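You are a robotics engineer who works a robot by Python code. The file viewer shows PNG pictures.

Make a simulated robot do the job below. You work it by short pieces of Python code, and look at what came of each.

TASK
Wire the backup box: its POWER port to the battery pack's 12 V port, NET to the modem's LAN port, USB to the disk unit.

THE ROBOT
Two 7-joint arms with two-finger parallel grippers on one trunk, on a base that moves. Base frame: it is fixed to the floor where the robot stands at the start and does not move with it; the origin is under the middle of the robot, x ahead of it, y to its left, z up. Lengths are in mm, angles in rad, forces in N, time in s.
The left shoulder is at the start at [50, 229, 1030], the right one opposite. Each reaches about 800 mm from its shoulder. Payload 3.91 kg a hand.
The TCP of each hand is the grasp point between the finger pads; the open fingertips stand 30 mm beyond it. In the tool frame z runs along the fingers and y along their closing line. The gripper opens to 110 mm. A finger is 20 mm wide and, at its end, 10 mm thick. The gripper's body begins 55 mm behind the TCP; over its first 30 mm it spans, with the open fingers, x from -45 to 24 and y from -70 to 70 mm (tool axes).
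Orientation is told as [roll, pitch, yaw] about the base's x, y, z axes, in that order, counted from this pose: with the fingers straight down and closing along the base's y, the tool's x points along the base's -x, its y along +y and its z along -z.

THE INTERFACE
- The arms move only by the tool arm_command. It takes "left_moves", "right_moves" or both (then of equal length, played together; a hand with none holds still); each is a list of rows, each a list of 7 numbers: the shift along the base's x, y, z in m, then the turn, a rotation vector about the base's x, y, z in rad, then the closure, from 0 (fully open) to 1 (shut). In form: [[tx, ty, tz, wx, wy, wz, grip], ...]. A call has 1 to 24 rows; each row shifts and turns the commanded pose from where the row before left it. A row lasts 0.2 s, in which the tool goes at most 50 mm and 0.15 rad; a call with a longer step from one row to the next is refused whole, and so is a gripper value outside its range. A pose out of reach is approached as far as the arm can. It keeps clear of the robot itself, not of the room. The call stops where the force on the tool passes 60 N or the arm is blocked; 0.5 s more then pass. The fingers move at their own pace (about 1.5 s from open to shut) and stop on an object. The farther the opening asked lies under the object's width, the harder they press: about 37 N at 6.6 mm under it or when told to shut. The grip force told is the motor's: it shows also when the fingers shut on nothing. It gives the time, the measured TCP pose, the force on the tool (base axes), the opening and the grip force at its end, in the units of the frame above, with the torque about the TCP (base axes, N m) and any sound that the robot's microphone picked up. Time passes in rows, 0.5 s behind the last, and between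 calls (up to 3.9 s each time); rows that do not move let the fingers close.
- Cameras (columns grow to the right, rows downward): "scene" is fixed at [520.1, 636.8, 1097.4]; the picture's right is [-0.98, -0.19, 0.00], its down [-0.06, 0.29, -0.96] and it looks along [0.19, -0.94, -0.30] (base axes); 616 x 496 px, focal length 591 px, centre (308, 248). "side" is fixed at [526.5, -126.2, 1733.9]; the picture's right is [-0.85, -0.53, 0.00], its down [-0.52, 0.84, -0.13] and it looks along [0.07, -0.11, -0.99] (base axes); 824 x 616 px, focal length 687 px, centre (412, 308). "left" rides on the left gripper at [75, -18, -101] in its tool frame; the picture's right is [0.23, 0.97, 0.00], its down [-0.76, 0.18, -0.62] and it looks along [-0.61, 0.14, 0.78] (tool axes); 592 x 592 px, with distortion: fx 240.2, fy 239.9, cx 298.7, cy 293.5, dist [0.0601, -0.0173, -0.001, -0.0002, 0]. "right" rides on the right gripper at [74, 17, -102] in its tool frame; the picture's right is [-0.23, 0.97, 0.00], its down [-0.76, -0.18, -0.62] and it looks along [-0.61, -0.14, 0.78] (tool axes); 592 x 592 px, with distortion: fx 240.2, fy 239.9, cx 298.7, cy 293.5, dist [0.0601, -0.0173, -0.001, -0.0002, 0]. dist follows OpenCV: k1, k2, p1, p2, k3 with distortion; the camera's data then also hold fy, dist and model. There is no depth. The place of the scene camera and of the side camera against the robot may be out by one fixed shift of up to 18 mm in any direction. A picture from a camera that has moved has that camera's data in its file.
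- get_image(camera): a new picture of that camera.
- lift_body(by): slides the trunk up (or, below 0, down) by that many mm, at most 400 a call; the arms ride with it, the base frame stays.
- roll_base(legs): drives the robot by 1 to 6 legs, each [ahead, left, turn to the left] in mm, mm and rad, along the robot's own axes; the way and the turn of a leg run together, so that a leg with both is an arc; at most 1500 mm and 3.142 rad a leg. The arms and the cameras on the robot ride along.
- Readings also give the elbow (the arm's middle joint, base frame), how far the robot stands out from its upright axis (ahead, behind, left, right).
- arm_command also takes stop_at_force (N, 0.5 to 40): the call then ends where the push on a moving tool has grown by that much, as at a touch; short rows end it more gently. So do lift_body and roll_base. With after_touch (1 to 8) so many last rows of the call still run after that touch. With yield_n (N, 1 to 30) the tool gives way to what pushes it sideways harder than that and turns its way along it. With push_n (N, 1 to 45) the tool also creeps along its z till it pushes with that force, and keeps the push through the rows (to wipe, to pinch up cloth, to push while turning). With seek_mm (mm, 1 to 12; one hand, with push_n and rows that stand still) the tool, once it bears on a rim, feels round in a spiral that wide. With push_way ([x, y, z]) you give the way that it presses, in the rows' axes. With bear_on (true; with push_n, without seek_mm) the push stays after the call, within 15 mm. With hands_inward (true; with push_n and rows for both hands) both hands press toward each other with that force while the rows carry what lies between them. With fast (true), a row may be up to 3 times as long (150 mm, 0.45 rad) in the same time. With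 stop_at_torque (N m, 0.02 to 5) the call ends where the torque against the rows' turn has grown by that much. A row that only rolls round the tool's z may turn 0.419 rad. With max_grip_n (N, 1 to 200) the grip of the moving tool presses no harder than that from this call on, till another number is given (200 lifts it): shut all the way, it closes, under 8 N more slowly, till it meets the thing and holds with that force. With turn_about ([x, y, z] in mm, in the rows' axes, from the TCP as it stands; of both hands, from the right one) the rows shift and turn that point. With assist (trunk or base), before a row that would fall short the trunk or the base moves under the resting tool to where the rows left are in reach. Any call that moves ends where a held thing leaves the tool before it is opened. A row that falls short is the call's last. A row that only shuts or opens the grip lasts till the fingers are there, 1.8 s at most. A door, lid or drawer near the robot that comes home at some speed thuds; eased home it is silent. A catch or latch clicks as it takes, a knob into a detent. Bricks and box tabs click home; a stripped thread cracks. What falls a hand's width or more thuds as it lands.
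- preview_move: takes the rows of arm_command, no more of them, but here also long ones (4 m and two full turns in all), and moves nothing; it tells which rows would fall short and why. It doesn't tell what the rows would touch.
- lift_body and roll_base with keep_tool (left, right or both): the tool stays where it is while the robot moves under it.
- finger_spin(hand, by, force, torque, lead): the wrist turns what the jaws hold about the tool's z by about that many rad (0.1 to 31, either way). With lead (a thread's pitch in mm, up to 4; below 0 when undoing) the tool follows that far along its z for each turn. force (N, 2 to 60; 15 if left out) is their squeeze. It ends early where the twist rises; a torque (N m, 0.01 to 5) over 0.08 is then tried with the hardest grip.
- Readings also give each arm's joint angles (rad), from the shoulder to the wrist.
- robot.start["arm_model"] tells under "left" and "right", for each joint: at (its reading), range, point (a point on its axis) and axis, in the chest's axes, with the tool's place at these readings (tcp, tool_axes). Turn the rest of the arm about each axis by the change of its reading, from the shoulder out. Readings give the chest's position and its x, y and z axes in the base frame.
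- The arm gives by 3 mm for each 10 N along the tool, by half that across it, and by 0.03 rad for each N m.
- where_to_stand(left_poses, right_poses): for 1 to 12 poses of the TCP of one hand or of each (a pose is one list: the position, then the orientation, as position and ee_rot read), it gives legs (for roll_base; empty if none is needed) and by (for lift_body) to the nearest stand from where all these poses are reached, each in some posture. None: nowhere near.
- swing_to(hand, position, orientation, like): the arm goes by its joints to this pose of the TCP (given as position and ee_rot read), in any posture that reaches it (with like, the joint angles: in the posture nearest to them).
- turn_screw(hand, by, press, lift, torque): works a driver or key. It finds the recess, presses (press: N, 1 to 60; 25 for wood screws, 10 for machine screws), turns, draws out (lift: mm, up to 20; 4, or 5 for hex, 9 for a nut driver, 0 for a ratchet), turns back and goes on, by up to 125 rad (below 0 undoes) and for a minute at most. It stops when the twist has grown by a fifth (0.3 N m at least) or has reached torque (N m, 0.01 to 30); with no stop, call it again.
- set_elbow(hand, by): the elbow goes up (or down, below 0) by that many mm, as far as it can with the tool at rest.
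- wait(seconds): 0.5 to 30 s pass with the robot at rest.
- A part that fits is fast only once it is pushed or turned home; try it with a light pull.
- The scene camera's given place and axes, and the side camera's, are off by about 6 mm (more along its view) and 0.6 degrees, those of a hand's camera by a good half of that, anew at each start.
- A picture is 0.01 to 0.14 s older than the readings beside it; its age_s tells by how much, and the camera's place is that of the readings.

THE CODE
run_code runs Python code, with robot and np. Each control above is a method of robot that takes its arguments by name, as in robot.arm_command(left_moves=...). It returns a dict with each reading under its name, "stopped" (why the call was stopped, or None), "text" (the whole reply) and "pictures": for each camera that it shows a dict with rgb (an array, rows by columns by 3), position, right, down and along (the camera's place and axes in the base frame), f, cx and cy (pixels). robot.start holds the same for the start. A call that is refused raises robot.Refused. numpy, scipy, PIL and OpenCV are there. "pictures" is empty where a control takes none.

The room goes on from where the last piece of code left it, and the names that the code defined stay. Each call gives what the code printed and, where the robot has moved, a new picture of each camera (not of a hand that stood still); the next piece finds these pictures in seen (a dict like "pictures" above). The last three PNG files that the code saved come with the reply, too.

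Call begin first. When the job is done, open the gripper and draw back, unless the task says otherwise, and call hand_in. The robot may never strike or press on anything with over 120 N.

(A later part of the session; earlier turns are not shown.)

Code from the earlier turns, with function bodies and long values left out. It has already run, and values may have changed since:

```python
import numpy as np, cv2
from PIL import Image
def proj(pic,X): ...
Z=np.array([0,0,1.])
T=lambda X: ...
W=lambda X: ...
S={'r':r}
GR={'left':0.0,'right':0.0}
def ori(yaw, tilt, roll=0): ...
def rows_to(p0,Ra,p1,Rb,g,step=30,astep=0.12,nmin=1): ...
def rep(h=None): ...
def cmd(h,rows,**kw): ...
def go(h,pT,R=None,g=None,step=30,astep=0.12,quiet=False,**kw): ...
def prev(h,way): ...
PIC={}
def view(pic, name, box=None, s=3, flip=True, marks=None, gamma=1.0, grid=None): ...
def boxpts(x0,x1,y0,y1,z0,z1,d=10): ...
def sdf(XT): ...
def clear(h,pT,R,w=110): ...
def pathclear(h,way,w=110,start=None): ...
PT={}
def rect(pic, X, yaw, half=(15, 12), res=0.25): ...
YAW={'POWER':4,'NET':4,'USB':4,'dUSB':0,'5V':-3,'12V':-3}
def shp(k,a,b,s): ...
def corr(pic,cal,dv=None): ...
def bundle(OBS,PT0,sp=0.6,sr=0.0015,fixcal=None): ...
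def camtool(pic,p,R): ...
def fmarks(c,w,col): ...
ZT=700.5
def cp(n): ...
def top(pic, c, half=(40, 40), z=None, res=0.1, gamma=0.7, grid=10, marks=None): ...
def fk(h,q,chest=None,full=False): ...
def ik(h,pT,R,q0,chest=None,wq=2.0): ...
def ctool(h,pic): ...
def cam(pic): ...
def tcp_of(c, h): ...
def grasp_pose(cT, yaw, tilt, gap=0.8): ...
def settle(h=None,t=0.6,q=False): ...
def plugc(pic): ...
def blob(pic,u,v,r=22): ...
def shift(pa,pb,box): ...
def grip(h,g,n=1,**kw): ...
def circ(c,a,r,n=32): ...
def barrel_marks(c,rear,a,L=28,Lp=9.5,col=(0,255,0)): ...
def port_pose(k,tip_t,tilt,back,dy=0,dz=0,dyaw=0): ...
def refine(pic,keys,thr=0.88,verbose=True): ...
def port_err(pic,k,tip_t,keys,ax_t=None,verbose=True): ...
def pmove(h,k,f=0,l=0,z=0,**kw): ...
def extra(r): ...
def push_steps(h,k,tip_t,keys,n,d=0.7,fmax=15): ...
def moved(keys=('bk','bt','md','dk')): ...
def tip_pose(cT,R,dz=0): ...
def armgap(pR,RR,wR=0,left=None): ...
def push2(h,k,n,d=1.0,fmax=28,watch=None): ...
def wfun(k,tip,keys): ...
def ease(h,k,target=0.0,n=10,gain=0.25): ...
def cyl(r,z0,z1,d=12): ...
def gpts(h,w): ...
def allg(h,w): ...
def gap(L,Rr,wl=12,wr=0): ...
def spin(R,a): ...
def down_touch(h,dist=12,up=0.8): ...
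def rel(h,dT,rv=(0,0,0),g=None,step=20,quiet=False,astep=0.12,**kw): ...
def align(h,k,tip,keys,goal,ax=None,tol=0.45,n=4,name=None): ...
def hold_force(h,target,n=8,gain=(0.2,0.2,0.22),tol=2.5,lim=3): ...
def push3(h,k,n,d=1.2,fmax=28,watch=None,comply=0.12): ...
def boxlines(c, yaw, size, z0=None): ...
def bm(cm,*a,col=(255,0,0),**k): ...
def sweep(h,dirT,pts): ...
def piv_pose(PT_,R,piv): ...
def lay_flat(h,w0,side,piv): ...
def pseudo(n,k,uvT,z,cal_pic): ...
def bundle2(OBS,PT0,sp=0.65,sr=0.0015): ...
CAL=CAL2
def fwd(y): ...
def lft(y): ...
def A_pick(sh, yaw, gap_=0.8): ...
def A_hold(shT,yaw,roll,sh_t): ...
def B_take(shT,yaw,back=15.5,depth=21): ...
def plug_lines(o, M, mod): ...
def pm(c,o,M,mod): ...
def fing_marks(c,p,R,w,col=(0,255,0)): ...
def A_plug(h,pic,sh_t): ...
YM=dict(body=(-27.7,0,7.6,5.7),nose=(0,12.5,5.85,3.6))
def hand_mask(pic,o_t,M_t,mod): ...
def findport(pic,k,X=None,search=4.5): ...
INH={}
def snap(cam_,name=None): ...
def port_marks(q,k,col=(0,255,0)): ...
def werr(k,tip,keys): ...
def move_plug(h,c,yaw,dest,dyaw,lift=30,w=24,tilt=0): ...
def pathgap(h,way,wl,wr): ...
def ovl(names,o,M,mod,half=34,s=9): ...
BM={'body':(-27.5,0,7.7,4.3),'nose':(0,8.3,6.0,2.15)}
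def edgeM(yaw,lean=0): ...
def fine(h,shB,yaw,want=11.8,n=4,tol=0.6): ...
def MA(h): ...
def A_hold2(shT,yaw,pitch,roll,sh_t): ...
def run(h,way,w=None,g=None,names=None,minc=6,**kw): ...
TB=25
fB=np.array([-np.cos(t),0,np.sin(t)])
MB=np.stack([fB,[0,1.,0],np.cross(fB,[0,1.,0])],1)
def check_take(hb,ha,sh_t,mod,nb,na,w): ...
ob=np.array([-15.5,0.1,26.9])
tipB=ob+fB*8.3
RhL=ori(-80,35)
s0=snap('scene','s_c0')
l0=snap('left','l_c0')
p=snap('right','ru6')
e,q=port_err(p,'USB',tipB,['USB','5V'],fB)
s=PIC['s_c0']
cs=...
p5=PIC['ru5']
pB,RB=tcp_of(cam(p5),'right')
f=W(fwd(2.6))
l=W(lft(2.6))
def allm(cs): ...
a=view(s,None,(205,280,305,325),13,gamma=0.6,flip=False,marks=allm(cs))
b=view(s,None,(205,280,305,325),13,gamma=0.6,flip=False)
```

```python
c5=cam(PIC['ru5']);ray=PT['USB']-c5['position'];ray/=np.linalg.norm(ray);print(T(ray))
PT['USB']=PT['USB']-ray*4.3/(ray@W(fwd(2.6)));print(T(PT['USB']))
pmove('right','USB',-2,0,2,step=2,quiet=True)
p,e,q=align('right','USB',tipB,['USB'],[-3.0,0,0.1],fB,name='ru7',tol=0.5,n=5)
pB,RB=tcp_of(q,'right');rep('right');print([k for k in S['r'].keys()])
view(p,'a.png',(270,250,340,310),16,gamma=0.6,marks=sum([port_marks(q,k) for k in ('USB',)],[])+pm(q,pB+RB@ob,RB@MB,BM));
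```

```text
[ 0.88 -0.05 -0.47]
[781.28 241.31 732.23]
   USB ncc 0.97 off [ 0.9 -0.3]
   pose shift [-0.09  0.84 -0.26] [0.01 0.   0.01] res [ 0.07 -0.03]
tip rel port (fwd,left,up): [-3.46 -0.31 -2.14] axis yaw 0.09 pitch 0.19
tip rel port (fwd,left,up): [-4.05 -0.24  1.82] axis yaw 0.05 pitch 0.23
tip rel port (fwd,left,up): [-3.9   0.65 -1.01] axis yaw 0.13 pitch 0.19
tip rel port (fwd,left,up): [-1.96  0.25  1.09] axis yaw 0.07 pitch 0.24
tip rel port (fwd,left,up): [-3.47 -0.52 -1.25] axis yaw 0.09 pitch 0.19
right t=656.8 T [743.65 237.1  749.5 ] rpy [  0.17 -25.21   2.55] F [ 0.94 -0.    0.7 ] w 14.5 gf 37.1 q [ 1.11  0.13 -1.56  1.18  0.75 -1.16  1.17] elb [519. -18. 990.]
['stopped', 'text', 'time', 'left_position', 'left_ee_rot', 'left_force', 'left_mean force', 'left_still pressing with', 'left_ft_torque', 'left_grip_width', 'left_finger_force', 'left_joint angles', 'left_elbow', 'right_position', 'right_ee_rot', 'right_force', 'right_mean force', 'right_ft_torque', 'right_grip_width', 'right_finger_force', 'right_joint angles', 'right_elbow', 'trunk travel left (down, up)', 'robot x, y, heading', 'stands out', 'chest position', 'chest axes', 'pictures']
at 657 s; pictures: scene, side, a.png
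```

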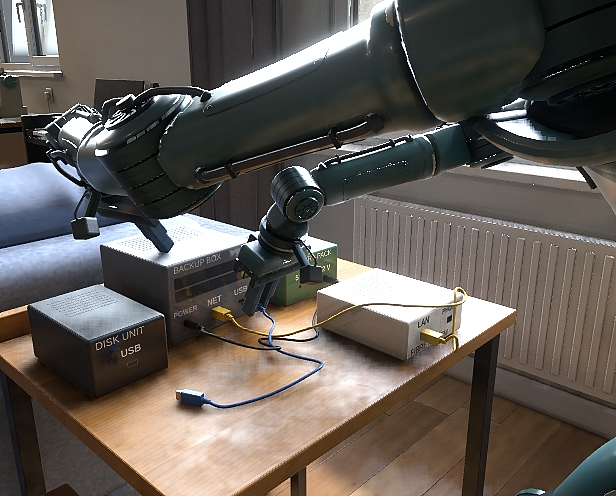

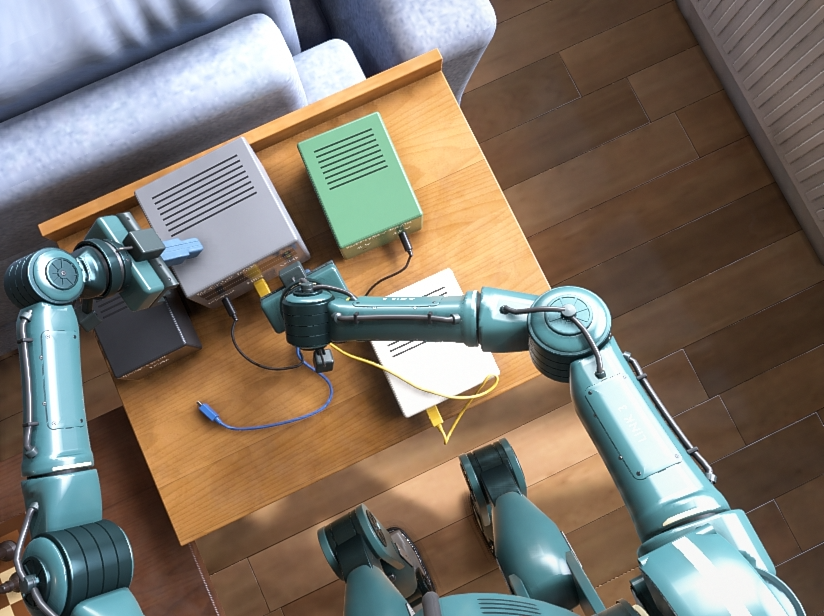

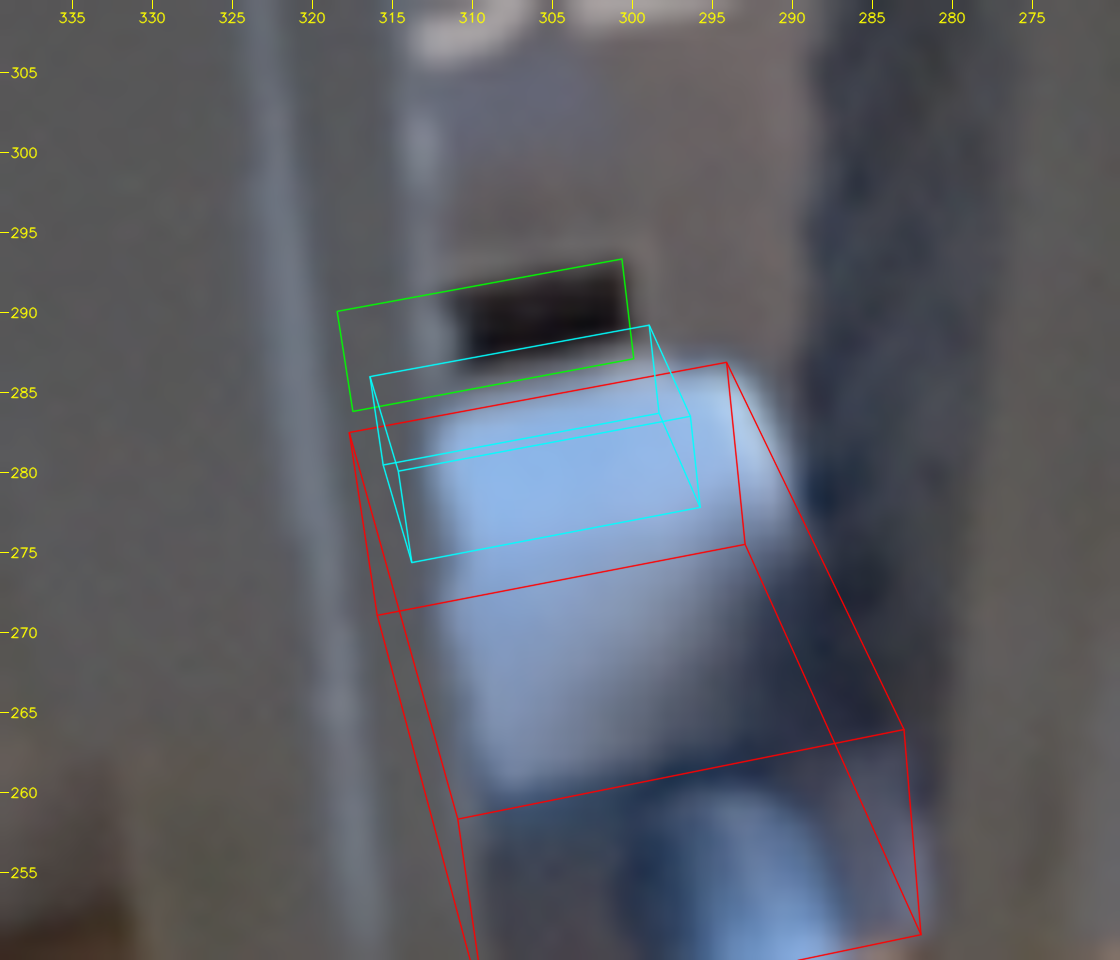

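```python
def creep(h,k,tip,keys,goal,n=10,d=0.7,gain=0.4,fstop=4,until=1.5):
    nn=fwd(YAW[k]);l=lft(YAW[k]);w=werr(k,tip,keys);p=snap(h);e=w(p)
    for i in range(n):
        c=np.clip((np.array(goal)-e[1:])*gain,-0.8,0.8)
        dd=d if (np.abs(np.array(goal)-e[1:]).max()<0.8 or e[0]<-3.5) else 0.0
        dp=W(nn*dd+l*c[0]+Z*c[1])/1000
        r=cmd(h,[list(map(float,dp))+[0,0,0,GR[h]]]+[[0,0,0,0,0,0,GR[h]]]*3)
        F=T(r[h+'_mean force']) if h+'_mean force' in r else T(r[h+'_force']);F=np.array([F@nn,F@l,F[2]]);p=snap(h);e=w(p)
        print(i,'e',e,'F',F.round(1),'M',T(r[h+'_ft_torque']).round(2),extra(r))
        if r['stopped'] or np.linalg.norm(F)>fstop or e[0]>until: break
    return p,e
p,e=creep('right','USB',tipB,['USB'],[0.3,0.2],n=12)
q=refine(p,['USB'],verbose=False);pB,RB=tcp_of(q,'right')
view(p,'a.png',(270,250,340,310),16,gamma=0.6,marks=sum([port_marks(q,k) for k in ('USB',)],[]));rep()
```

```text
0 e [-2.6 -0.2 -1.2] F [ 0.1 -0.   0.1] M [ 0.01  0.04 -0.01] []
1 e [-3.6  0.3  0. ] F [-0.1  0.1  0.3] M [-0.01 -0.03  0.02] []
2 e [-3.   0.2  0.2] F [ 0.2  0.  -0.2] M [0.01 0.01 0.05] []
3 e [-1.2 -1.1  1.1] F [-0.   0.  -0.1] M [0.02 0.01 0.04] []
4 e [-2.6  0.5  0.7] F [-0.4  0.2  0. ] M [-0.02  0.01  0.  ] []
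5 e [-0.7  0.1  0.1] F [-0.2  0.1  0.3] M [ 0.02 -0.02  0.01] []
6 e [-0.2  0.4  0.8] F [-0.5 -0.1  1.5] M [ 0.01 -0.04 -0.02] []
7 e [-0.2  0.4  0.8] F [-0.2 -0.3  1.7] M [ 0.01 -0.06  0.01] []
8 e [0.4 0.3 0.8] F [-2.   0.   2.6] M [-0.02 -0.07 -0.01] []
9 e [0.4 0.4 0.5] F [-2.7  0.2  2.8] M [-0.03 -0.03 -0.04] []
10 e [0.6 0.4 0.5] F [-3.  -0.2  2.4] M [-0.02 -0.06 -0.03] []
11 e [1.1 0.1 0.9] F [-4.8 -2.3  4.3] M [-0.04 -0.07 -0.04] []
left t=667.8 T [831.1  354.36 857.  ] rpy [  0.52 -36.21 -80.36] F [-6.72  4.53 27.  ] w 0.3 gf 26.9 q [ 1.18  0.3  -1.01  0.7   1.58 -1.28 -1.19] elb [ 521.  542. 1026.]
right t=667.8 T [748.83 239.39 752.  ] rpy [  0.06 -25.27   2.61] F [-5.47 -2.95  4.1 ] w 14.5 gf 37.0 q [ 1.11  0.12 -1.55  1.15  0.75 -1.15  1.16] elb [515. -11. 990.]
  > right joints allow a turn about the tool's z of: [2.618, -4.363]
at 668 s; pictures: scene, right, side, a.png
```

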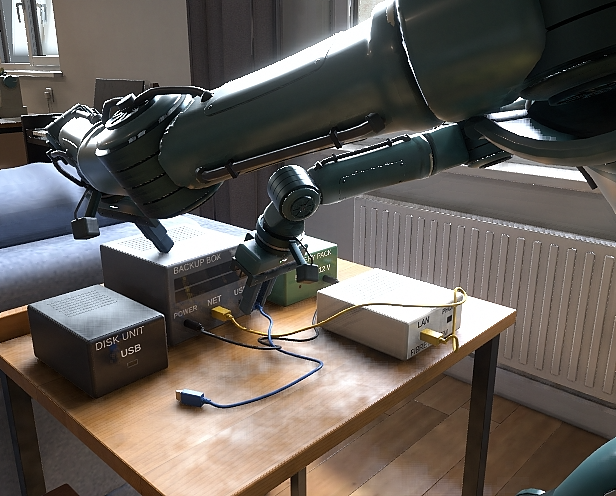

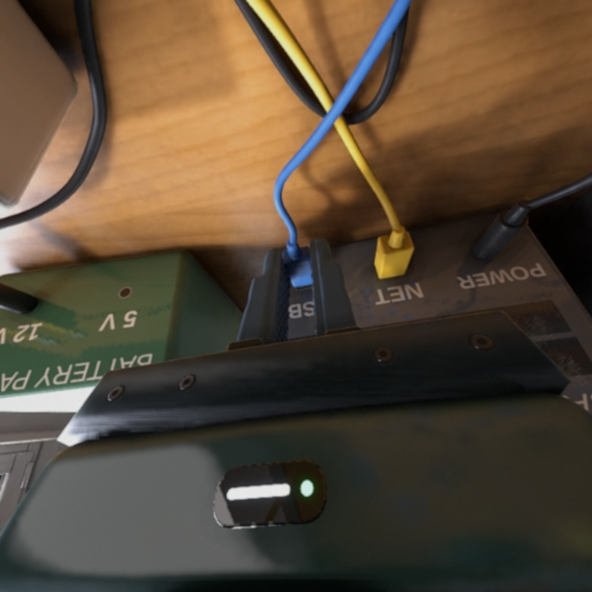

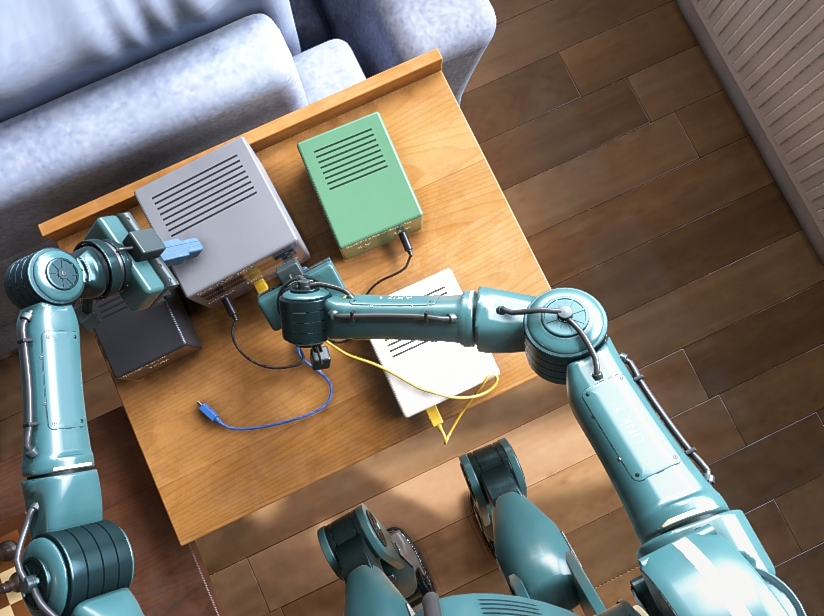

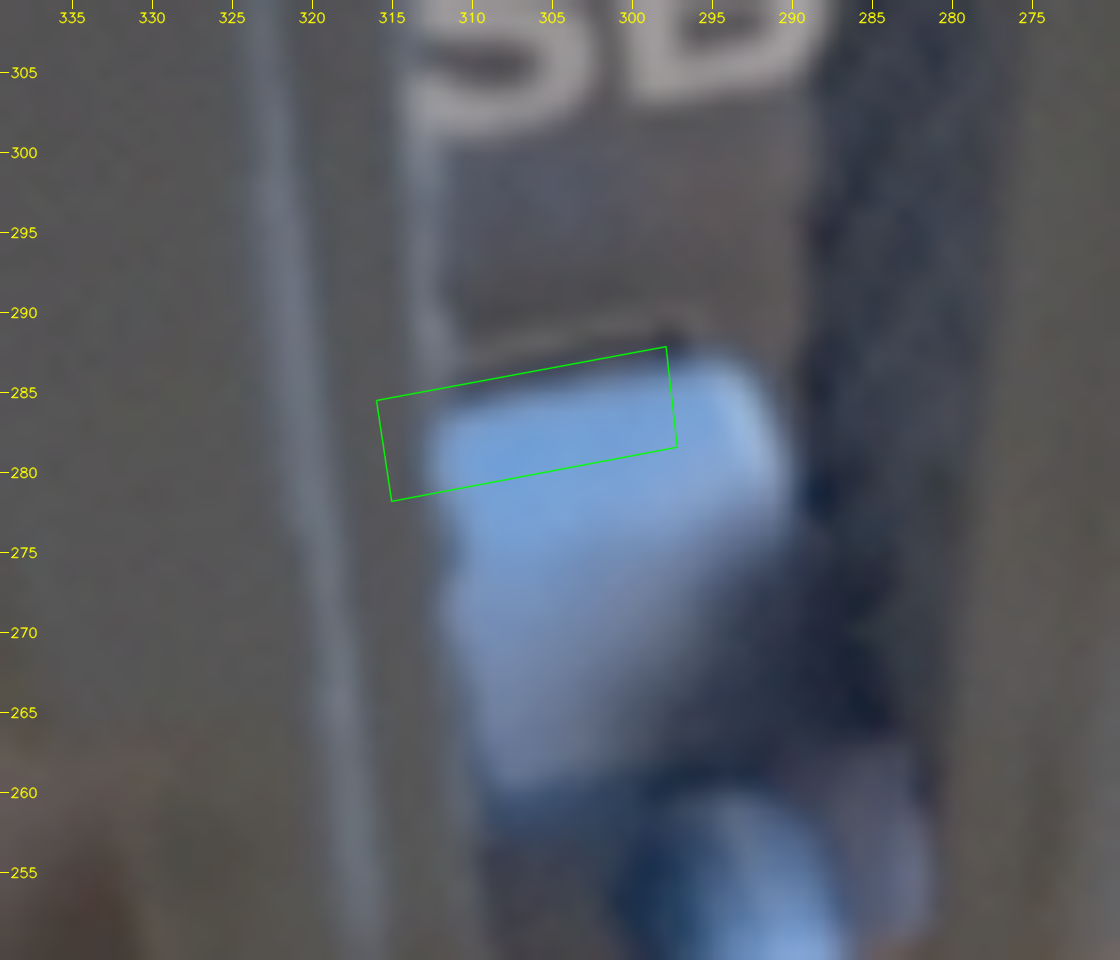

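```python
pmove('right','USB',0,-0.3,0.6,quiet=True)
p=push3('right','USB',12,1.0,22,werr('USB',tipB,['5V']),comply=0.15)
view(p,'a.png',(250,230,410,330),9,gamma=0.6);
```

```text
0 F [-6.1 -0.7  3.4] Fo [-5.7  3.6 27.8] along -32.0 [] [1.6 0.5 0.3]
1 F [-6.4 -1.2  3.2] Fo [-6.2  4.  27.3] along -31.9 [] [1.8 0.4 0.4]
2 F [-7.  -0.8  4.5] Fo [-6.4  4.7 26.9] along -31.0 [] [2.6 0.5 0.5]
3 F [-6.1 -0.7  1.3] Fo [-6.1  4.2 27.8] along -30.9 [] [2.6 0.4 0.6]
4 F [-9.4 -1.   2.1] Fo [-6.6  4.4 26.6] along -29.2 [] [3.7 0.2 0.3]
5 F [-11.5  -2.9   3.7] Fo [-4.8  3.9 27.8] along -28.9 [] [ 4.5 -0.4 -0. ]
6 F [-10.3  -1.7   1.8] Fo [-5.3  4.5 25.6] along -26.9 [] [6.3 0.2 0.3]
7 F [-10.4  -2.9   2.2] Fo [-5.2  3.8 26.8] along -26.7 ['heard: snap'] [7.1 0.1 0.2]
8 F [-10.5  -1.5   2.9] Fo [-5.4  3.5 27. ] along -25.5 [] [ 8.1 -0.1  0.2]
9 F [-10.   -1.5   2.3] Fo [-6.   2.5 27.4] along -24.9 [] [ 8.7 -0.2  0.1]
10 F [-11.5  -1.    3.6] Fo [-4.8  5.2 27. ] along -24.7 [] [ 9.1 -0.4 -0. ]
11 F [-13.3  -2.6   1.5] Fo [-5.1  5.  26.7] along -24.7 [] [ 8.8 -0.1  0.2]
at 679 s; pictures: scene, right, side, a.png
```

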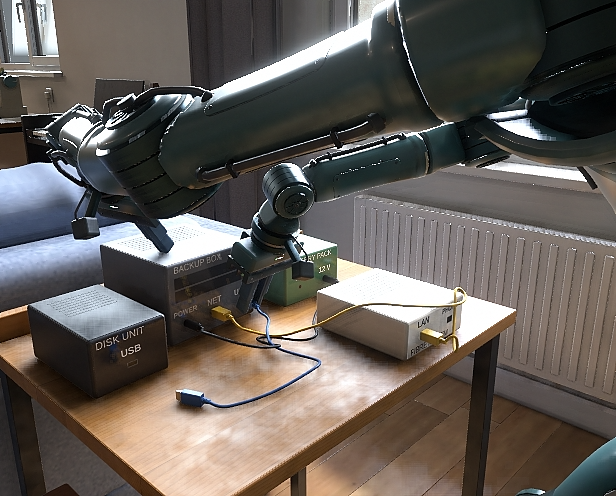

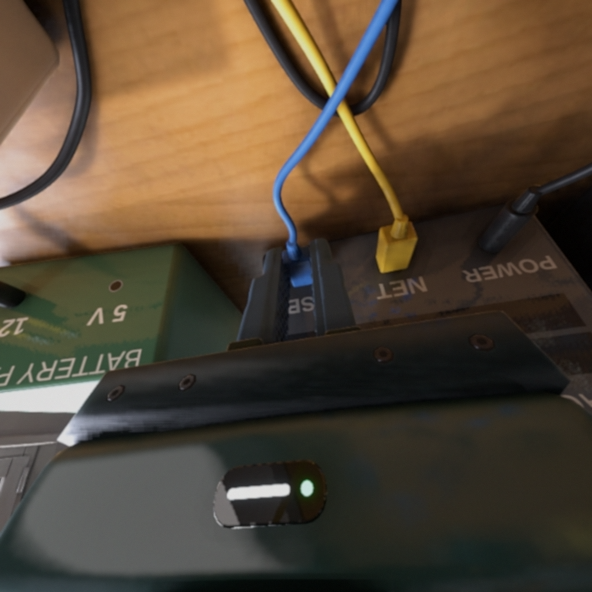

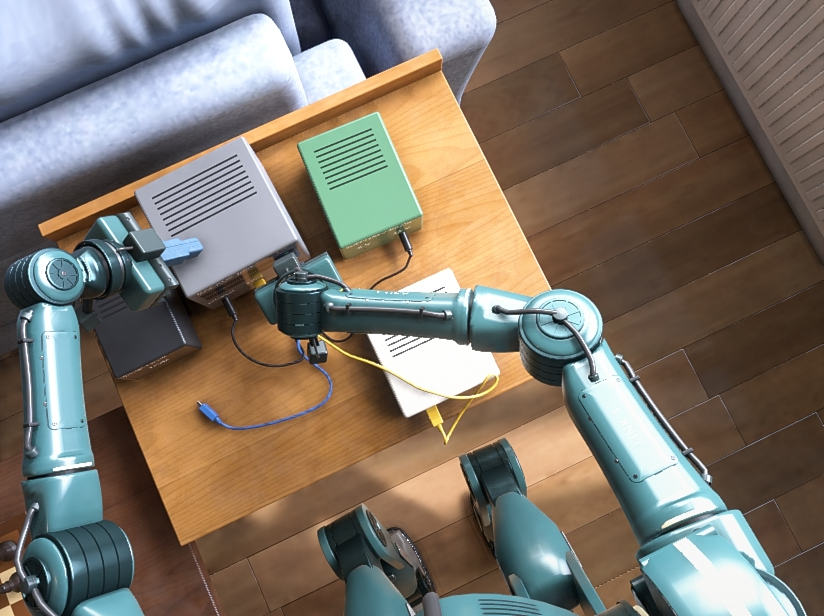

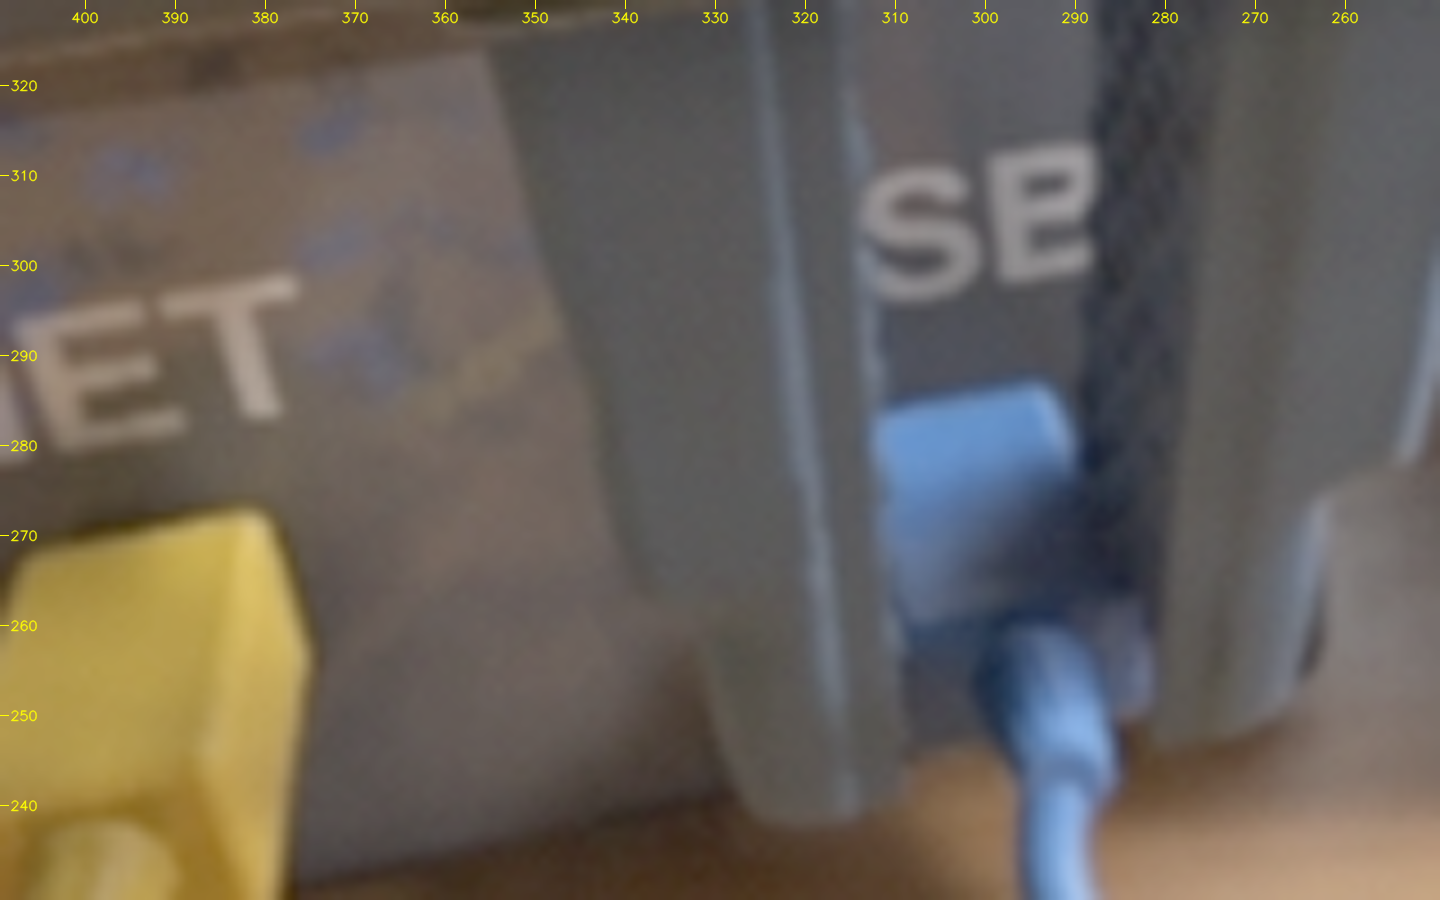

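```python
w_=werr('USB',tipB,['5V'])
p=push3('right','USB',4,0.8,17,w_)
ease('right','USB',0);print(w_(snap('right')))
ease('right','USB',3.5);print(w_(snap('right')));ease('right','USB',0);print(w_(snap('right','ru_seated')));rep()
```

```text
0 F [-17.7  -1.5   1.9] Fo [-4.1  4.4 26.8] along -25.2 [] [8.5 0.1 0.4]
  ease [-10.95  -0.32   1.2 ] []
  ease [-5.01  0.74  0.2 ] []
  ease [-2.89  0.44 -0.2 ] []
  ease [-1.86  2.28  0.2 ] []
  ease [2.07 3.46 0.4 ] []
  ease [0.42 2.3  0.  ] []
[8.3 0.4 0.4]
  ease [3.3  2.09 0.8 ] []
[8.1 0.5 0.5]
  ease [ 2.17  0.42 -0.1 ] []
  ease [ 1.97  0.99 -2.  ] []
  ease [-2.46 -0.12 -2.8 ] []
  ease [-2.14 -1.9  -1.3 ] []
  ease [-2.18 -2.03 -0.8 ] []
  ease [ 1.64 -1.49 -0.5 ] []
  ease [ 1.61 -1.85 -0.4 ] []
  ease [ 4.36  0.62 -1.5 ] []
  ease [-1.58 -0.66 -0.4 ] []
  ease [1.92 1.89 0.4 ] []
[8.2 0.2 0.6]
left t=697.2 T [831.33 354.39 857.  ] rpy [  0.34 -36.21 -80.47] F [-8.59  3.36 27.5 ] w 0.3 gf 27.4 q [ 1.18  0.3  -1.01  0.7   1.58 -1.28 -1.19] elb [ 523.  541. 1023.]
right t=697.2 T [754.93 239.44 751.6 ] rpy [  0.23 -25.32   2.66] F [1.83 1.97 0.4 ] w 14.5 gf 37.1 q [ 1.11  0.11 -1.54  1.12  0.76 -1.14  1.13] elb [514.  -5. 992.]
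  > right joints allow a turn about the tool's z of: [2.618, -4.363]
at 697 s; pictures: scene, side
```

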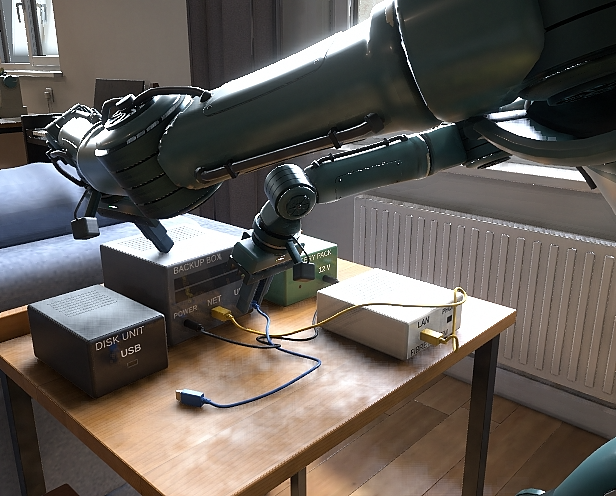

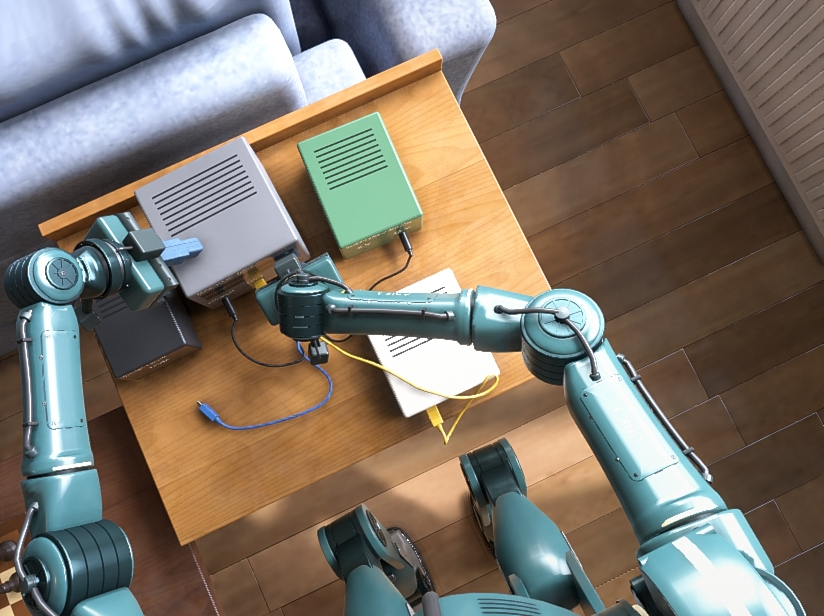

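```python
p=push3('right','USB',4,1.0,7,w_)
ease('right','USB',-1.0,n=3,gain=0.2);print(w_(snap('right')))
grip('right',1-28/110);INH.pop('right',None)
rel('right',[-7,0,18],step=6,quiet=True);settle(q=True);snap('right','rus1')
rel('right',[-25,0,25],step=12,quiet=True);settle(q=True);snap('right','rus2')
rel('left',[-2,0,40],step=5)
rel('right',[-30,0,35],step=15);settle(q=True);snap('right','rus3')
a=view(PIC['rus1'],None,(240,170,500,330),3,gamma=0.6);b=view(PIC['rus2'],None,(240,170,500,330),3,gamma=0.6)
Image.fromarray(np.hstack([a,b])).save('a.png')
```

```text
0 F [-2.7  0.3  0.9] Fo [-7.5  4.2 27.9] along -25.6 [] [8.3 0.3 0.6]
1 F [-2.7  0.8  1.3] Fo [-6.2  4.1 28.3] along -25.6 [] [8.3 0.3 0.6]
2 F [-7.4 -1.5  2.6] Fo [-6.1  4.7 26.6] along -25.0 [] [8.4 0.2 0.6]
  ease [-4.91 -1.27  2.3 ] []
  ease [-3.32  0.19  0.  ] []
  ease [-1.98  1.07  0.2 ] []
[8.2 0.2 0.4]
right t=703.4 T [756.87 240.29 752.7 ] rpy [  0.23 -25.15   2.72] F [-0.59 -0.37 -0.1 ] w 27.9 gf 0.1 q [ 1.12  0.1  -1.56  1.11  0.78 -1.13  1.13] elb [518.  -8. 995.]
  > right joints allow a turn about the tool's z of: [2.618, -4.363]
left t=709.0 T [830.53 354.71 877.1 ] rpy [  0.   -35.12 -79.9 ] F [-0.22 -0.02  0.  ] w 0.3 gf 26.7 q [ 1.2   0.33 -1.    0.78  1.55 -1.31 -1.11] elb [ 523.  544. 1032.]
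  > left joints allow a turn about the tool's z of: [1.745, -4.014]
right t=710.9 T [695.44 239.53 829.1 ] rpy [  0.17 -24.92   2.66] F [-0.17 -0.11 -0.3 ] w 27.9 gf 0.1 q [ 1.19  0.24 -1.51  1.57  0.78 -1.41  1.31] elb [ 523.  -51. 1017.]
  > right joints allow a turn about the tool's z of: [2.443, -4.712]
at 712 s; pictures: scene, right, left, side, a.png
```

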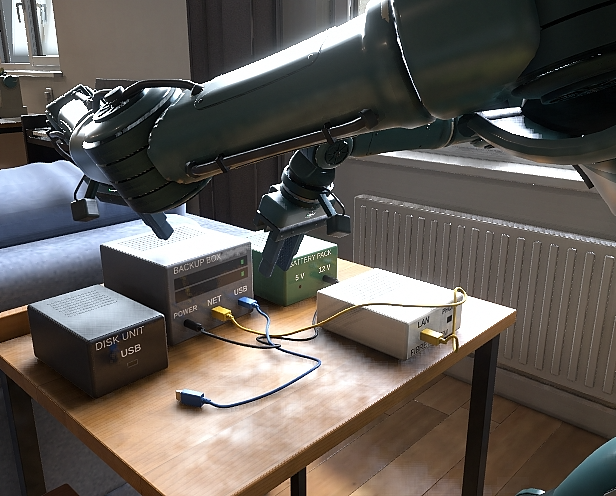

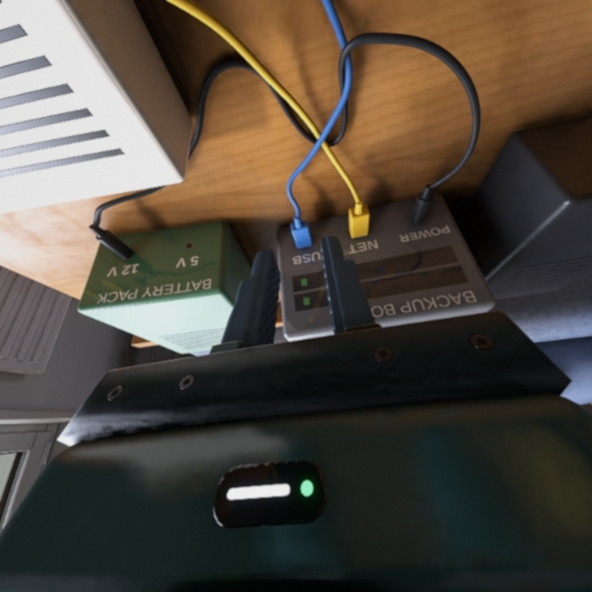

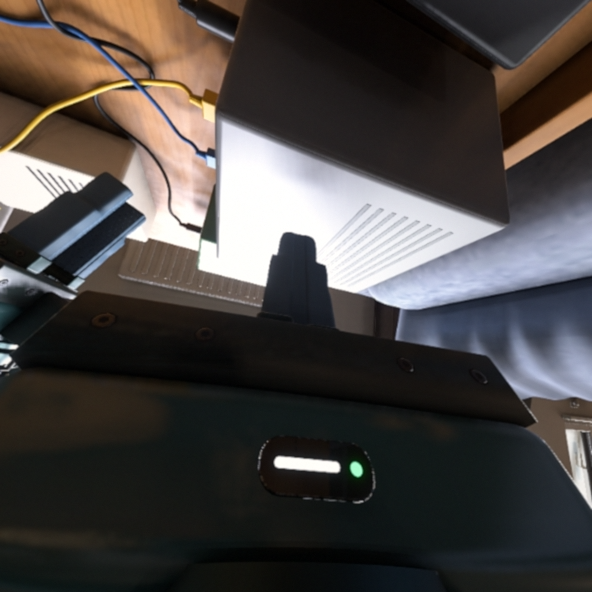

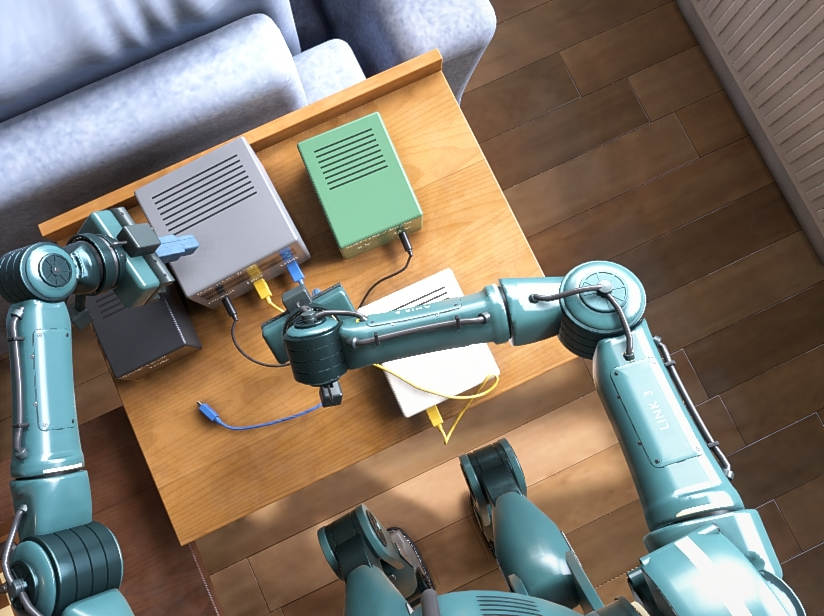

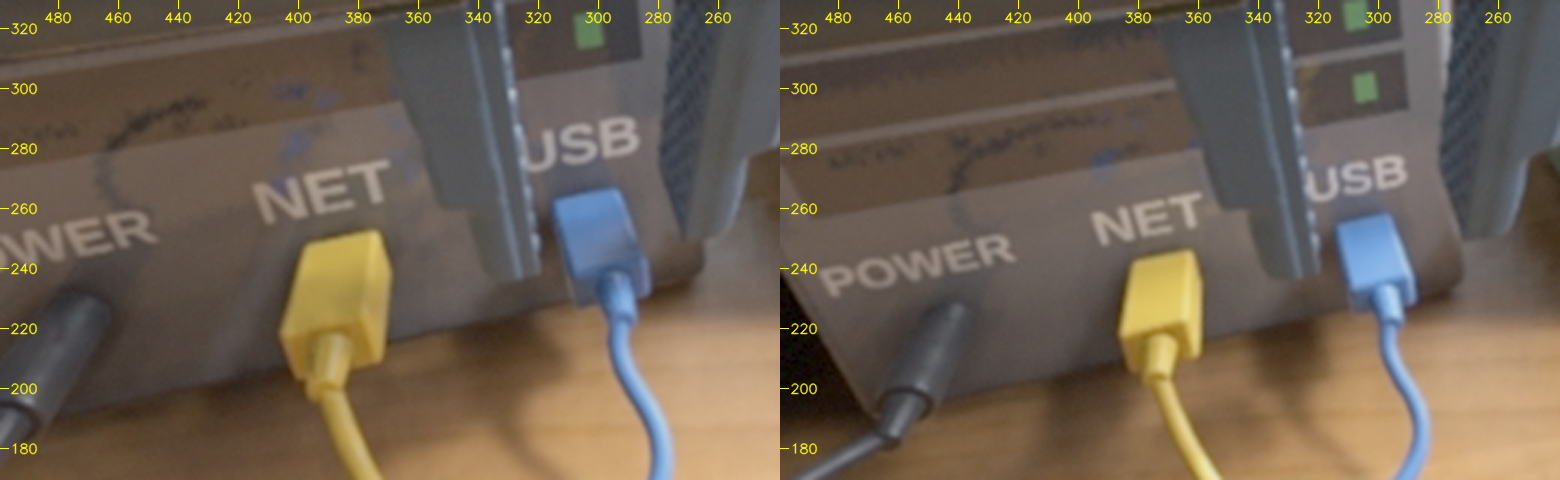

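```python
way=[([780,380,915],RhL),([690,400,900],ori(-20,10)),([640,380,850],ori(20,-3))]
if pathgap('left',way,24,28)>25: run('left',way,g=1-24/110)
run('right',[([640,170,880],ori(0,25))])
s=snap('side')
def rayz(pic,uv,z):
    d=np.array(pic['along'])+np.array(pic['right'])*(uv[0]-pic['cx'])/pic['f']+np.array(pic['down'])*(uv[1]-pic['cy'])/pic['f'];p=np.array(pic['position']);return T(p+d*(z-p[2])/d[2]).round(0)
for z in (0,300,450,550): print(z,'side table edge',rayz(s,(190,548),z),rayz(s,(213,610),z),'knee',rayz(s,(320,535),z),'thigh',rayz(s,(345,605),z))
CA=np.array(S['r']['chest axes']).T
PT['dUSB']=W([727.9,469.8,731.6]);YAW['dUSB']=0.5
RhD=ori(-80,30);pHD=tip_pose([785,490,782],RhD,5)
for ch in [(189,235,1128),(189,290,1128),(189,305,1128),(189,300,1080)]:
    chest=(W(ch),CA)
    x=port_pose('dUSB',tipB,TB,-8.3)
    print(ch,ik('right',*x,np.array([1.1,0.0,-1.55,1.0,0.75,-1.15,1.2]),chest),ik('left',pHD,RhD,np.array([1.18,0.3,-1.0,0.7,1.58,-1.28,-1.19]),chest),gap((pHD,RhD),x,0,15),clear('right',*x,15))
```

```text
hand gap [83.7, 27.7, 3.1]
[640 170 880] (50.4, 'fing', 'md') end [(83.6, 'fing', 'md'), (116.2, 'fing', 'bt')]
every row is in reach
right t=712.8 T [640.37 169.15 882.1 ] rpy [  0.29 -24.98  -0.31] F [ 0.67  0.06 -1.4 ] w 27.9 gf 0.0 q [ 1.23  0.5  -1.46  1.98  0.85 -1.58  1.44] elb [ 504. -126. 1039.]
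  > right joints allow a turn about the tool's z of: [2.443, -4.887]
0 side table edge [431. 814.   0.] [275. 822.   0.] knee [320. 517.   0.] thigh [146. 532.   0.]
300 side table edge [445. 703. 300.] [316. 709. 300.] knee [353. 457. 300.] thigh [209. 469. 300.]
450 side table edge [452. 647. 450.] [337. 653. 450.] knee [370. 427. 450.] thigh [241. 438. 450.]
550 side table edge [457. 610. 550.] [351. 616. 550.] knee [381. 407. 550.] thigh [262. 418. 550.]
(189, 235, 1128) (array([ 1.07, -0.4 , -1.57,  0.77,  0.67, -1.16,  1.32]), 51.8) (array([ 1.07,  0.65, -1.06,  0.93,  1.65, -1.31, -1.29]), 0.0) 14.8 [(3.6, 'fing', 'dk'), (17.5, 'fing', 'table'), (38.2, 'body', 'dk')]
(189, 290, 1128) (array([ 1.07, -0.4 , -1.57,  0.7 ,  0.69, -1.18,  1.27]), 9.9) (array([ 1.06,  0.6 , -1.08,  1.01,  1.6 , -1.27, -1.16]), 0.0) 14.8 [(3.6, 'fing', 'dk'), (17.5, 'fing', 'table'), (38.2, 'body', 'dk')]
(189, 305, 1128) (array([ 1.07, -0.39, -1.56,  0.7 ,  0.69, -1.19,  1.26]), 0.1) (array([ 1.06,  0.58, -1.08,  1.03,  1.58, -1.26, -1.12]), 0.0) 14.8 [(3.6, 'fing', 'dk'), (17.5, 'fing', 'table'), (38.2, 'body', 'dk')]
(189, 300, 1080) (array([ 1.17, -0.36, -1.56,  0.82,  0.77, -1.29,  1.29]), 0.1) (array([ 1.14,  0.63, -1.11,  1.1 ,  1.63, -1.31, -1.06]), 0.0) 14.8 [(3.6, 'fing', 'dk'), (17.5, 'fing', 'table'), (38.2, 'body', 'dk')]
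at 713 s; pictures: scene, right, side
```

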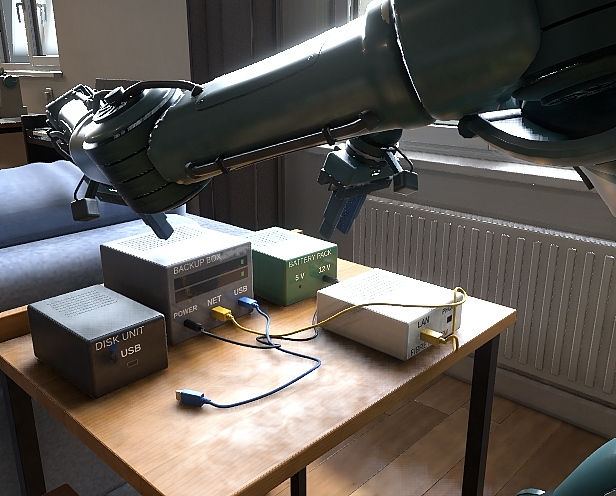

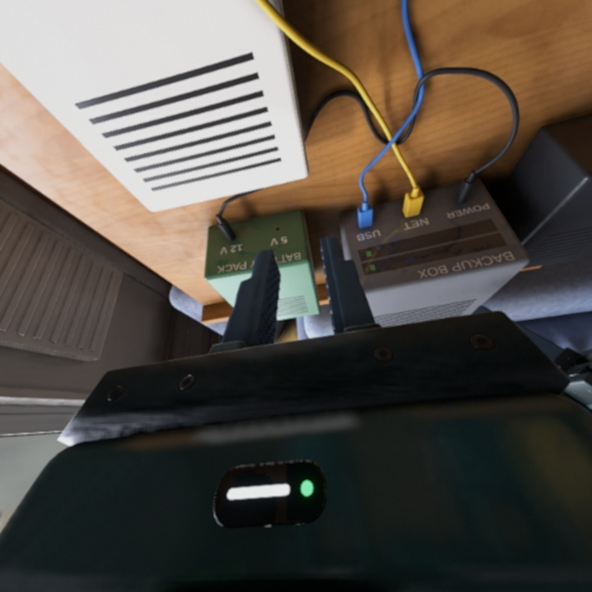

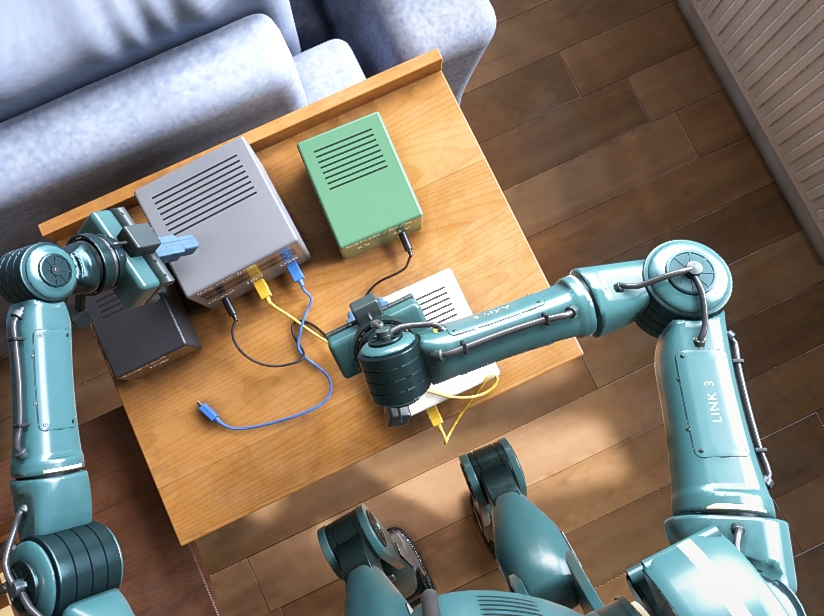

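```python
way=[([780,380,915],RhL),([690,390,900],ori(-20,10)),([645,335,850],ori(20,-3))]
if pathgap('left',way[:2],24,28)>25: run('left',way[:2],g=1-24/110)
run('right',[([600,110,890],ori(0,25))])
if pathgap('left',way[2:],24,28)>25: run('left',way[2:])
S['r']=robot.roll_base(legs=[[0,105,0]]);rep()
print(T(np.array(S['r']['chest position'])),S['r']['robot x, y, heading'])
settle(q=True);p=snap('left','lc0');c=cam(p)
uv,cc,ab=findport(c,'dUSB',search=5);print(cc,ab)
Image.fromarray(top(c,(645,435),(45,45),z=ZT+14)).save('a.png')
```

```text
hand gap [159.3, 90.5]
[780 380 915] (19.3, 'fing', 'bk') end [(57.7, 'fing', 'bk'), (111.8, 'fing', 'dk')]
[690 390 900] (54.0, 'fing', 'bk') end [(85.9, 'fing', 'bk'), (95.1, 'fing', 'dk')]
every row is in reach
left t=716.2 T [691.89 390.71 900.9 ] rpy [  0.06  -9.68 -19.91] F [-0.96  1.17 -0.5 ] w 24.2 gf 0.1 q [ 1.17  0.65 -1.16  1.72  1.17 -1.63  0.62] elb [ 482.  633. 1037.]
  > left joints allow a turn about the tool's z of: [3.665, -2.618]
[600 110 890] (86.1, 'fing', 'md') end [(93.6, 'fing', 'md'), (99.0, 'body', 'table')]
every row is in reach
right t=717.3 T [602.16 112.73 889.4 ] rpy [ -0.06 -25.32   0.49] F [-0.05 -0.86  0.2 ] w 27.9 gf 0.3 q [ 1.2   0.72 -1.44  2.21  0.84 -1.59  1.43] elb [ 470. -183. 1044.]
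  > right joints allow a turn about the tool's z of: [2.094, -5.061]
hand gap [81.0]
[645 335 850] (84.7, 'fing', 'bk') end [(107.9, 'fing', 'dk'), (117.9, 'body', 'bk')]
every row is in reach
left t=719.2 T [644.21 333.21 852.5 ] rpy [ 0.4   2.98 20.2 ] F [-1.51  0.71  0.5 ] w 24.2 gf 0.0 q [ 1.06  0.46 -1.17  1.65  1.18 -1.76  1.41] elb [ 491.  586. 1002.]
  > left joints allow a turn about the tool's z of: [4.363, -1.745]
left t=723.6 T [646.2  410.04 852.6 ] rpy [ 0.34  2.98 19.97] F [-0.88  0.28  0.7 ] w 24.2 gf 0.2 q [ 1.06  0.46 -1.17  1.65  1.18 -1.76  1.41] elb [494. 661. 996.]
right t=723.6 T [602.7  188.29 889.9 ] rpy [ -0.17 -25.38   0.37] F [-0.5   0.04 -0.6 ] w 27.9 gf 0.1 q [ 1.2   0.71 -1.44  2.21  0.84 -1.59  1.43] elb [ 469. -108. 1045.]
STOPPED: stopped in leg 1: the robot was blocked (the scanner: something stands in the base's way); the commanded pose is now the measured one
  > stops so far: 1
  > stopped in leg 1: the robot was blocked (the scanner: something stands in the base's way); the commanded pose is now the measured one
[ 189.66  310.72 1131.4 ] [324.2, 166.7, -0.564]
0.663087785243988 (np.float64(-0.43511731922626495), np.float64(-2.50801645219326))
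at 724 s; pictures: scene, right, left, side, a.png
```

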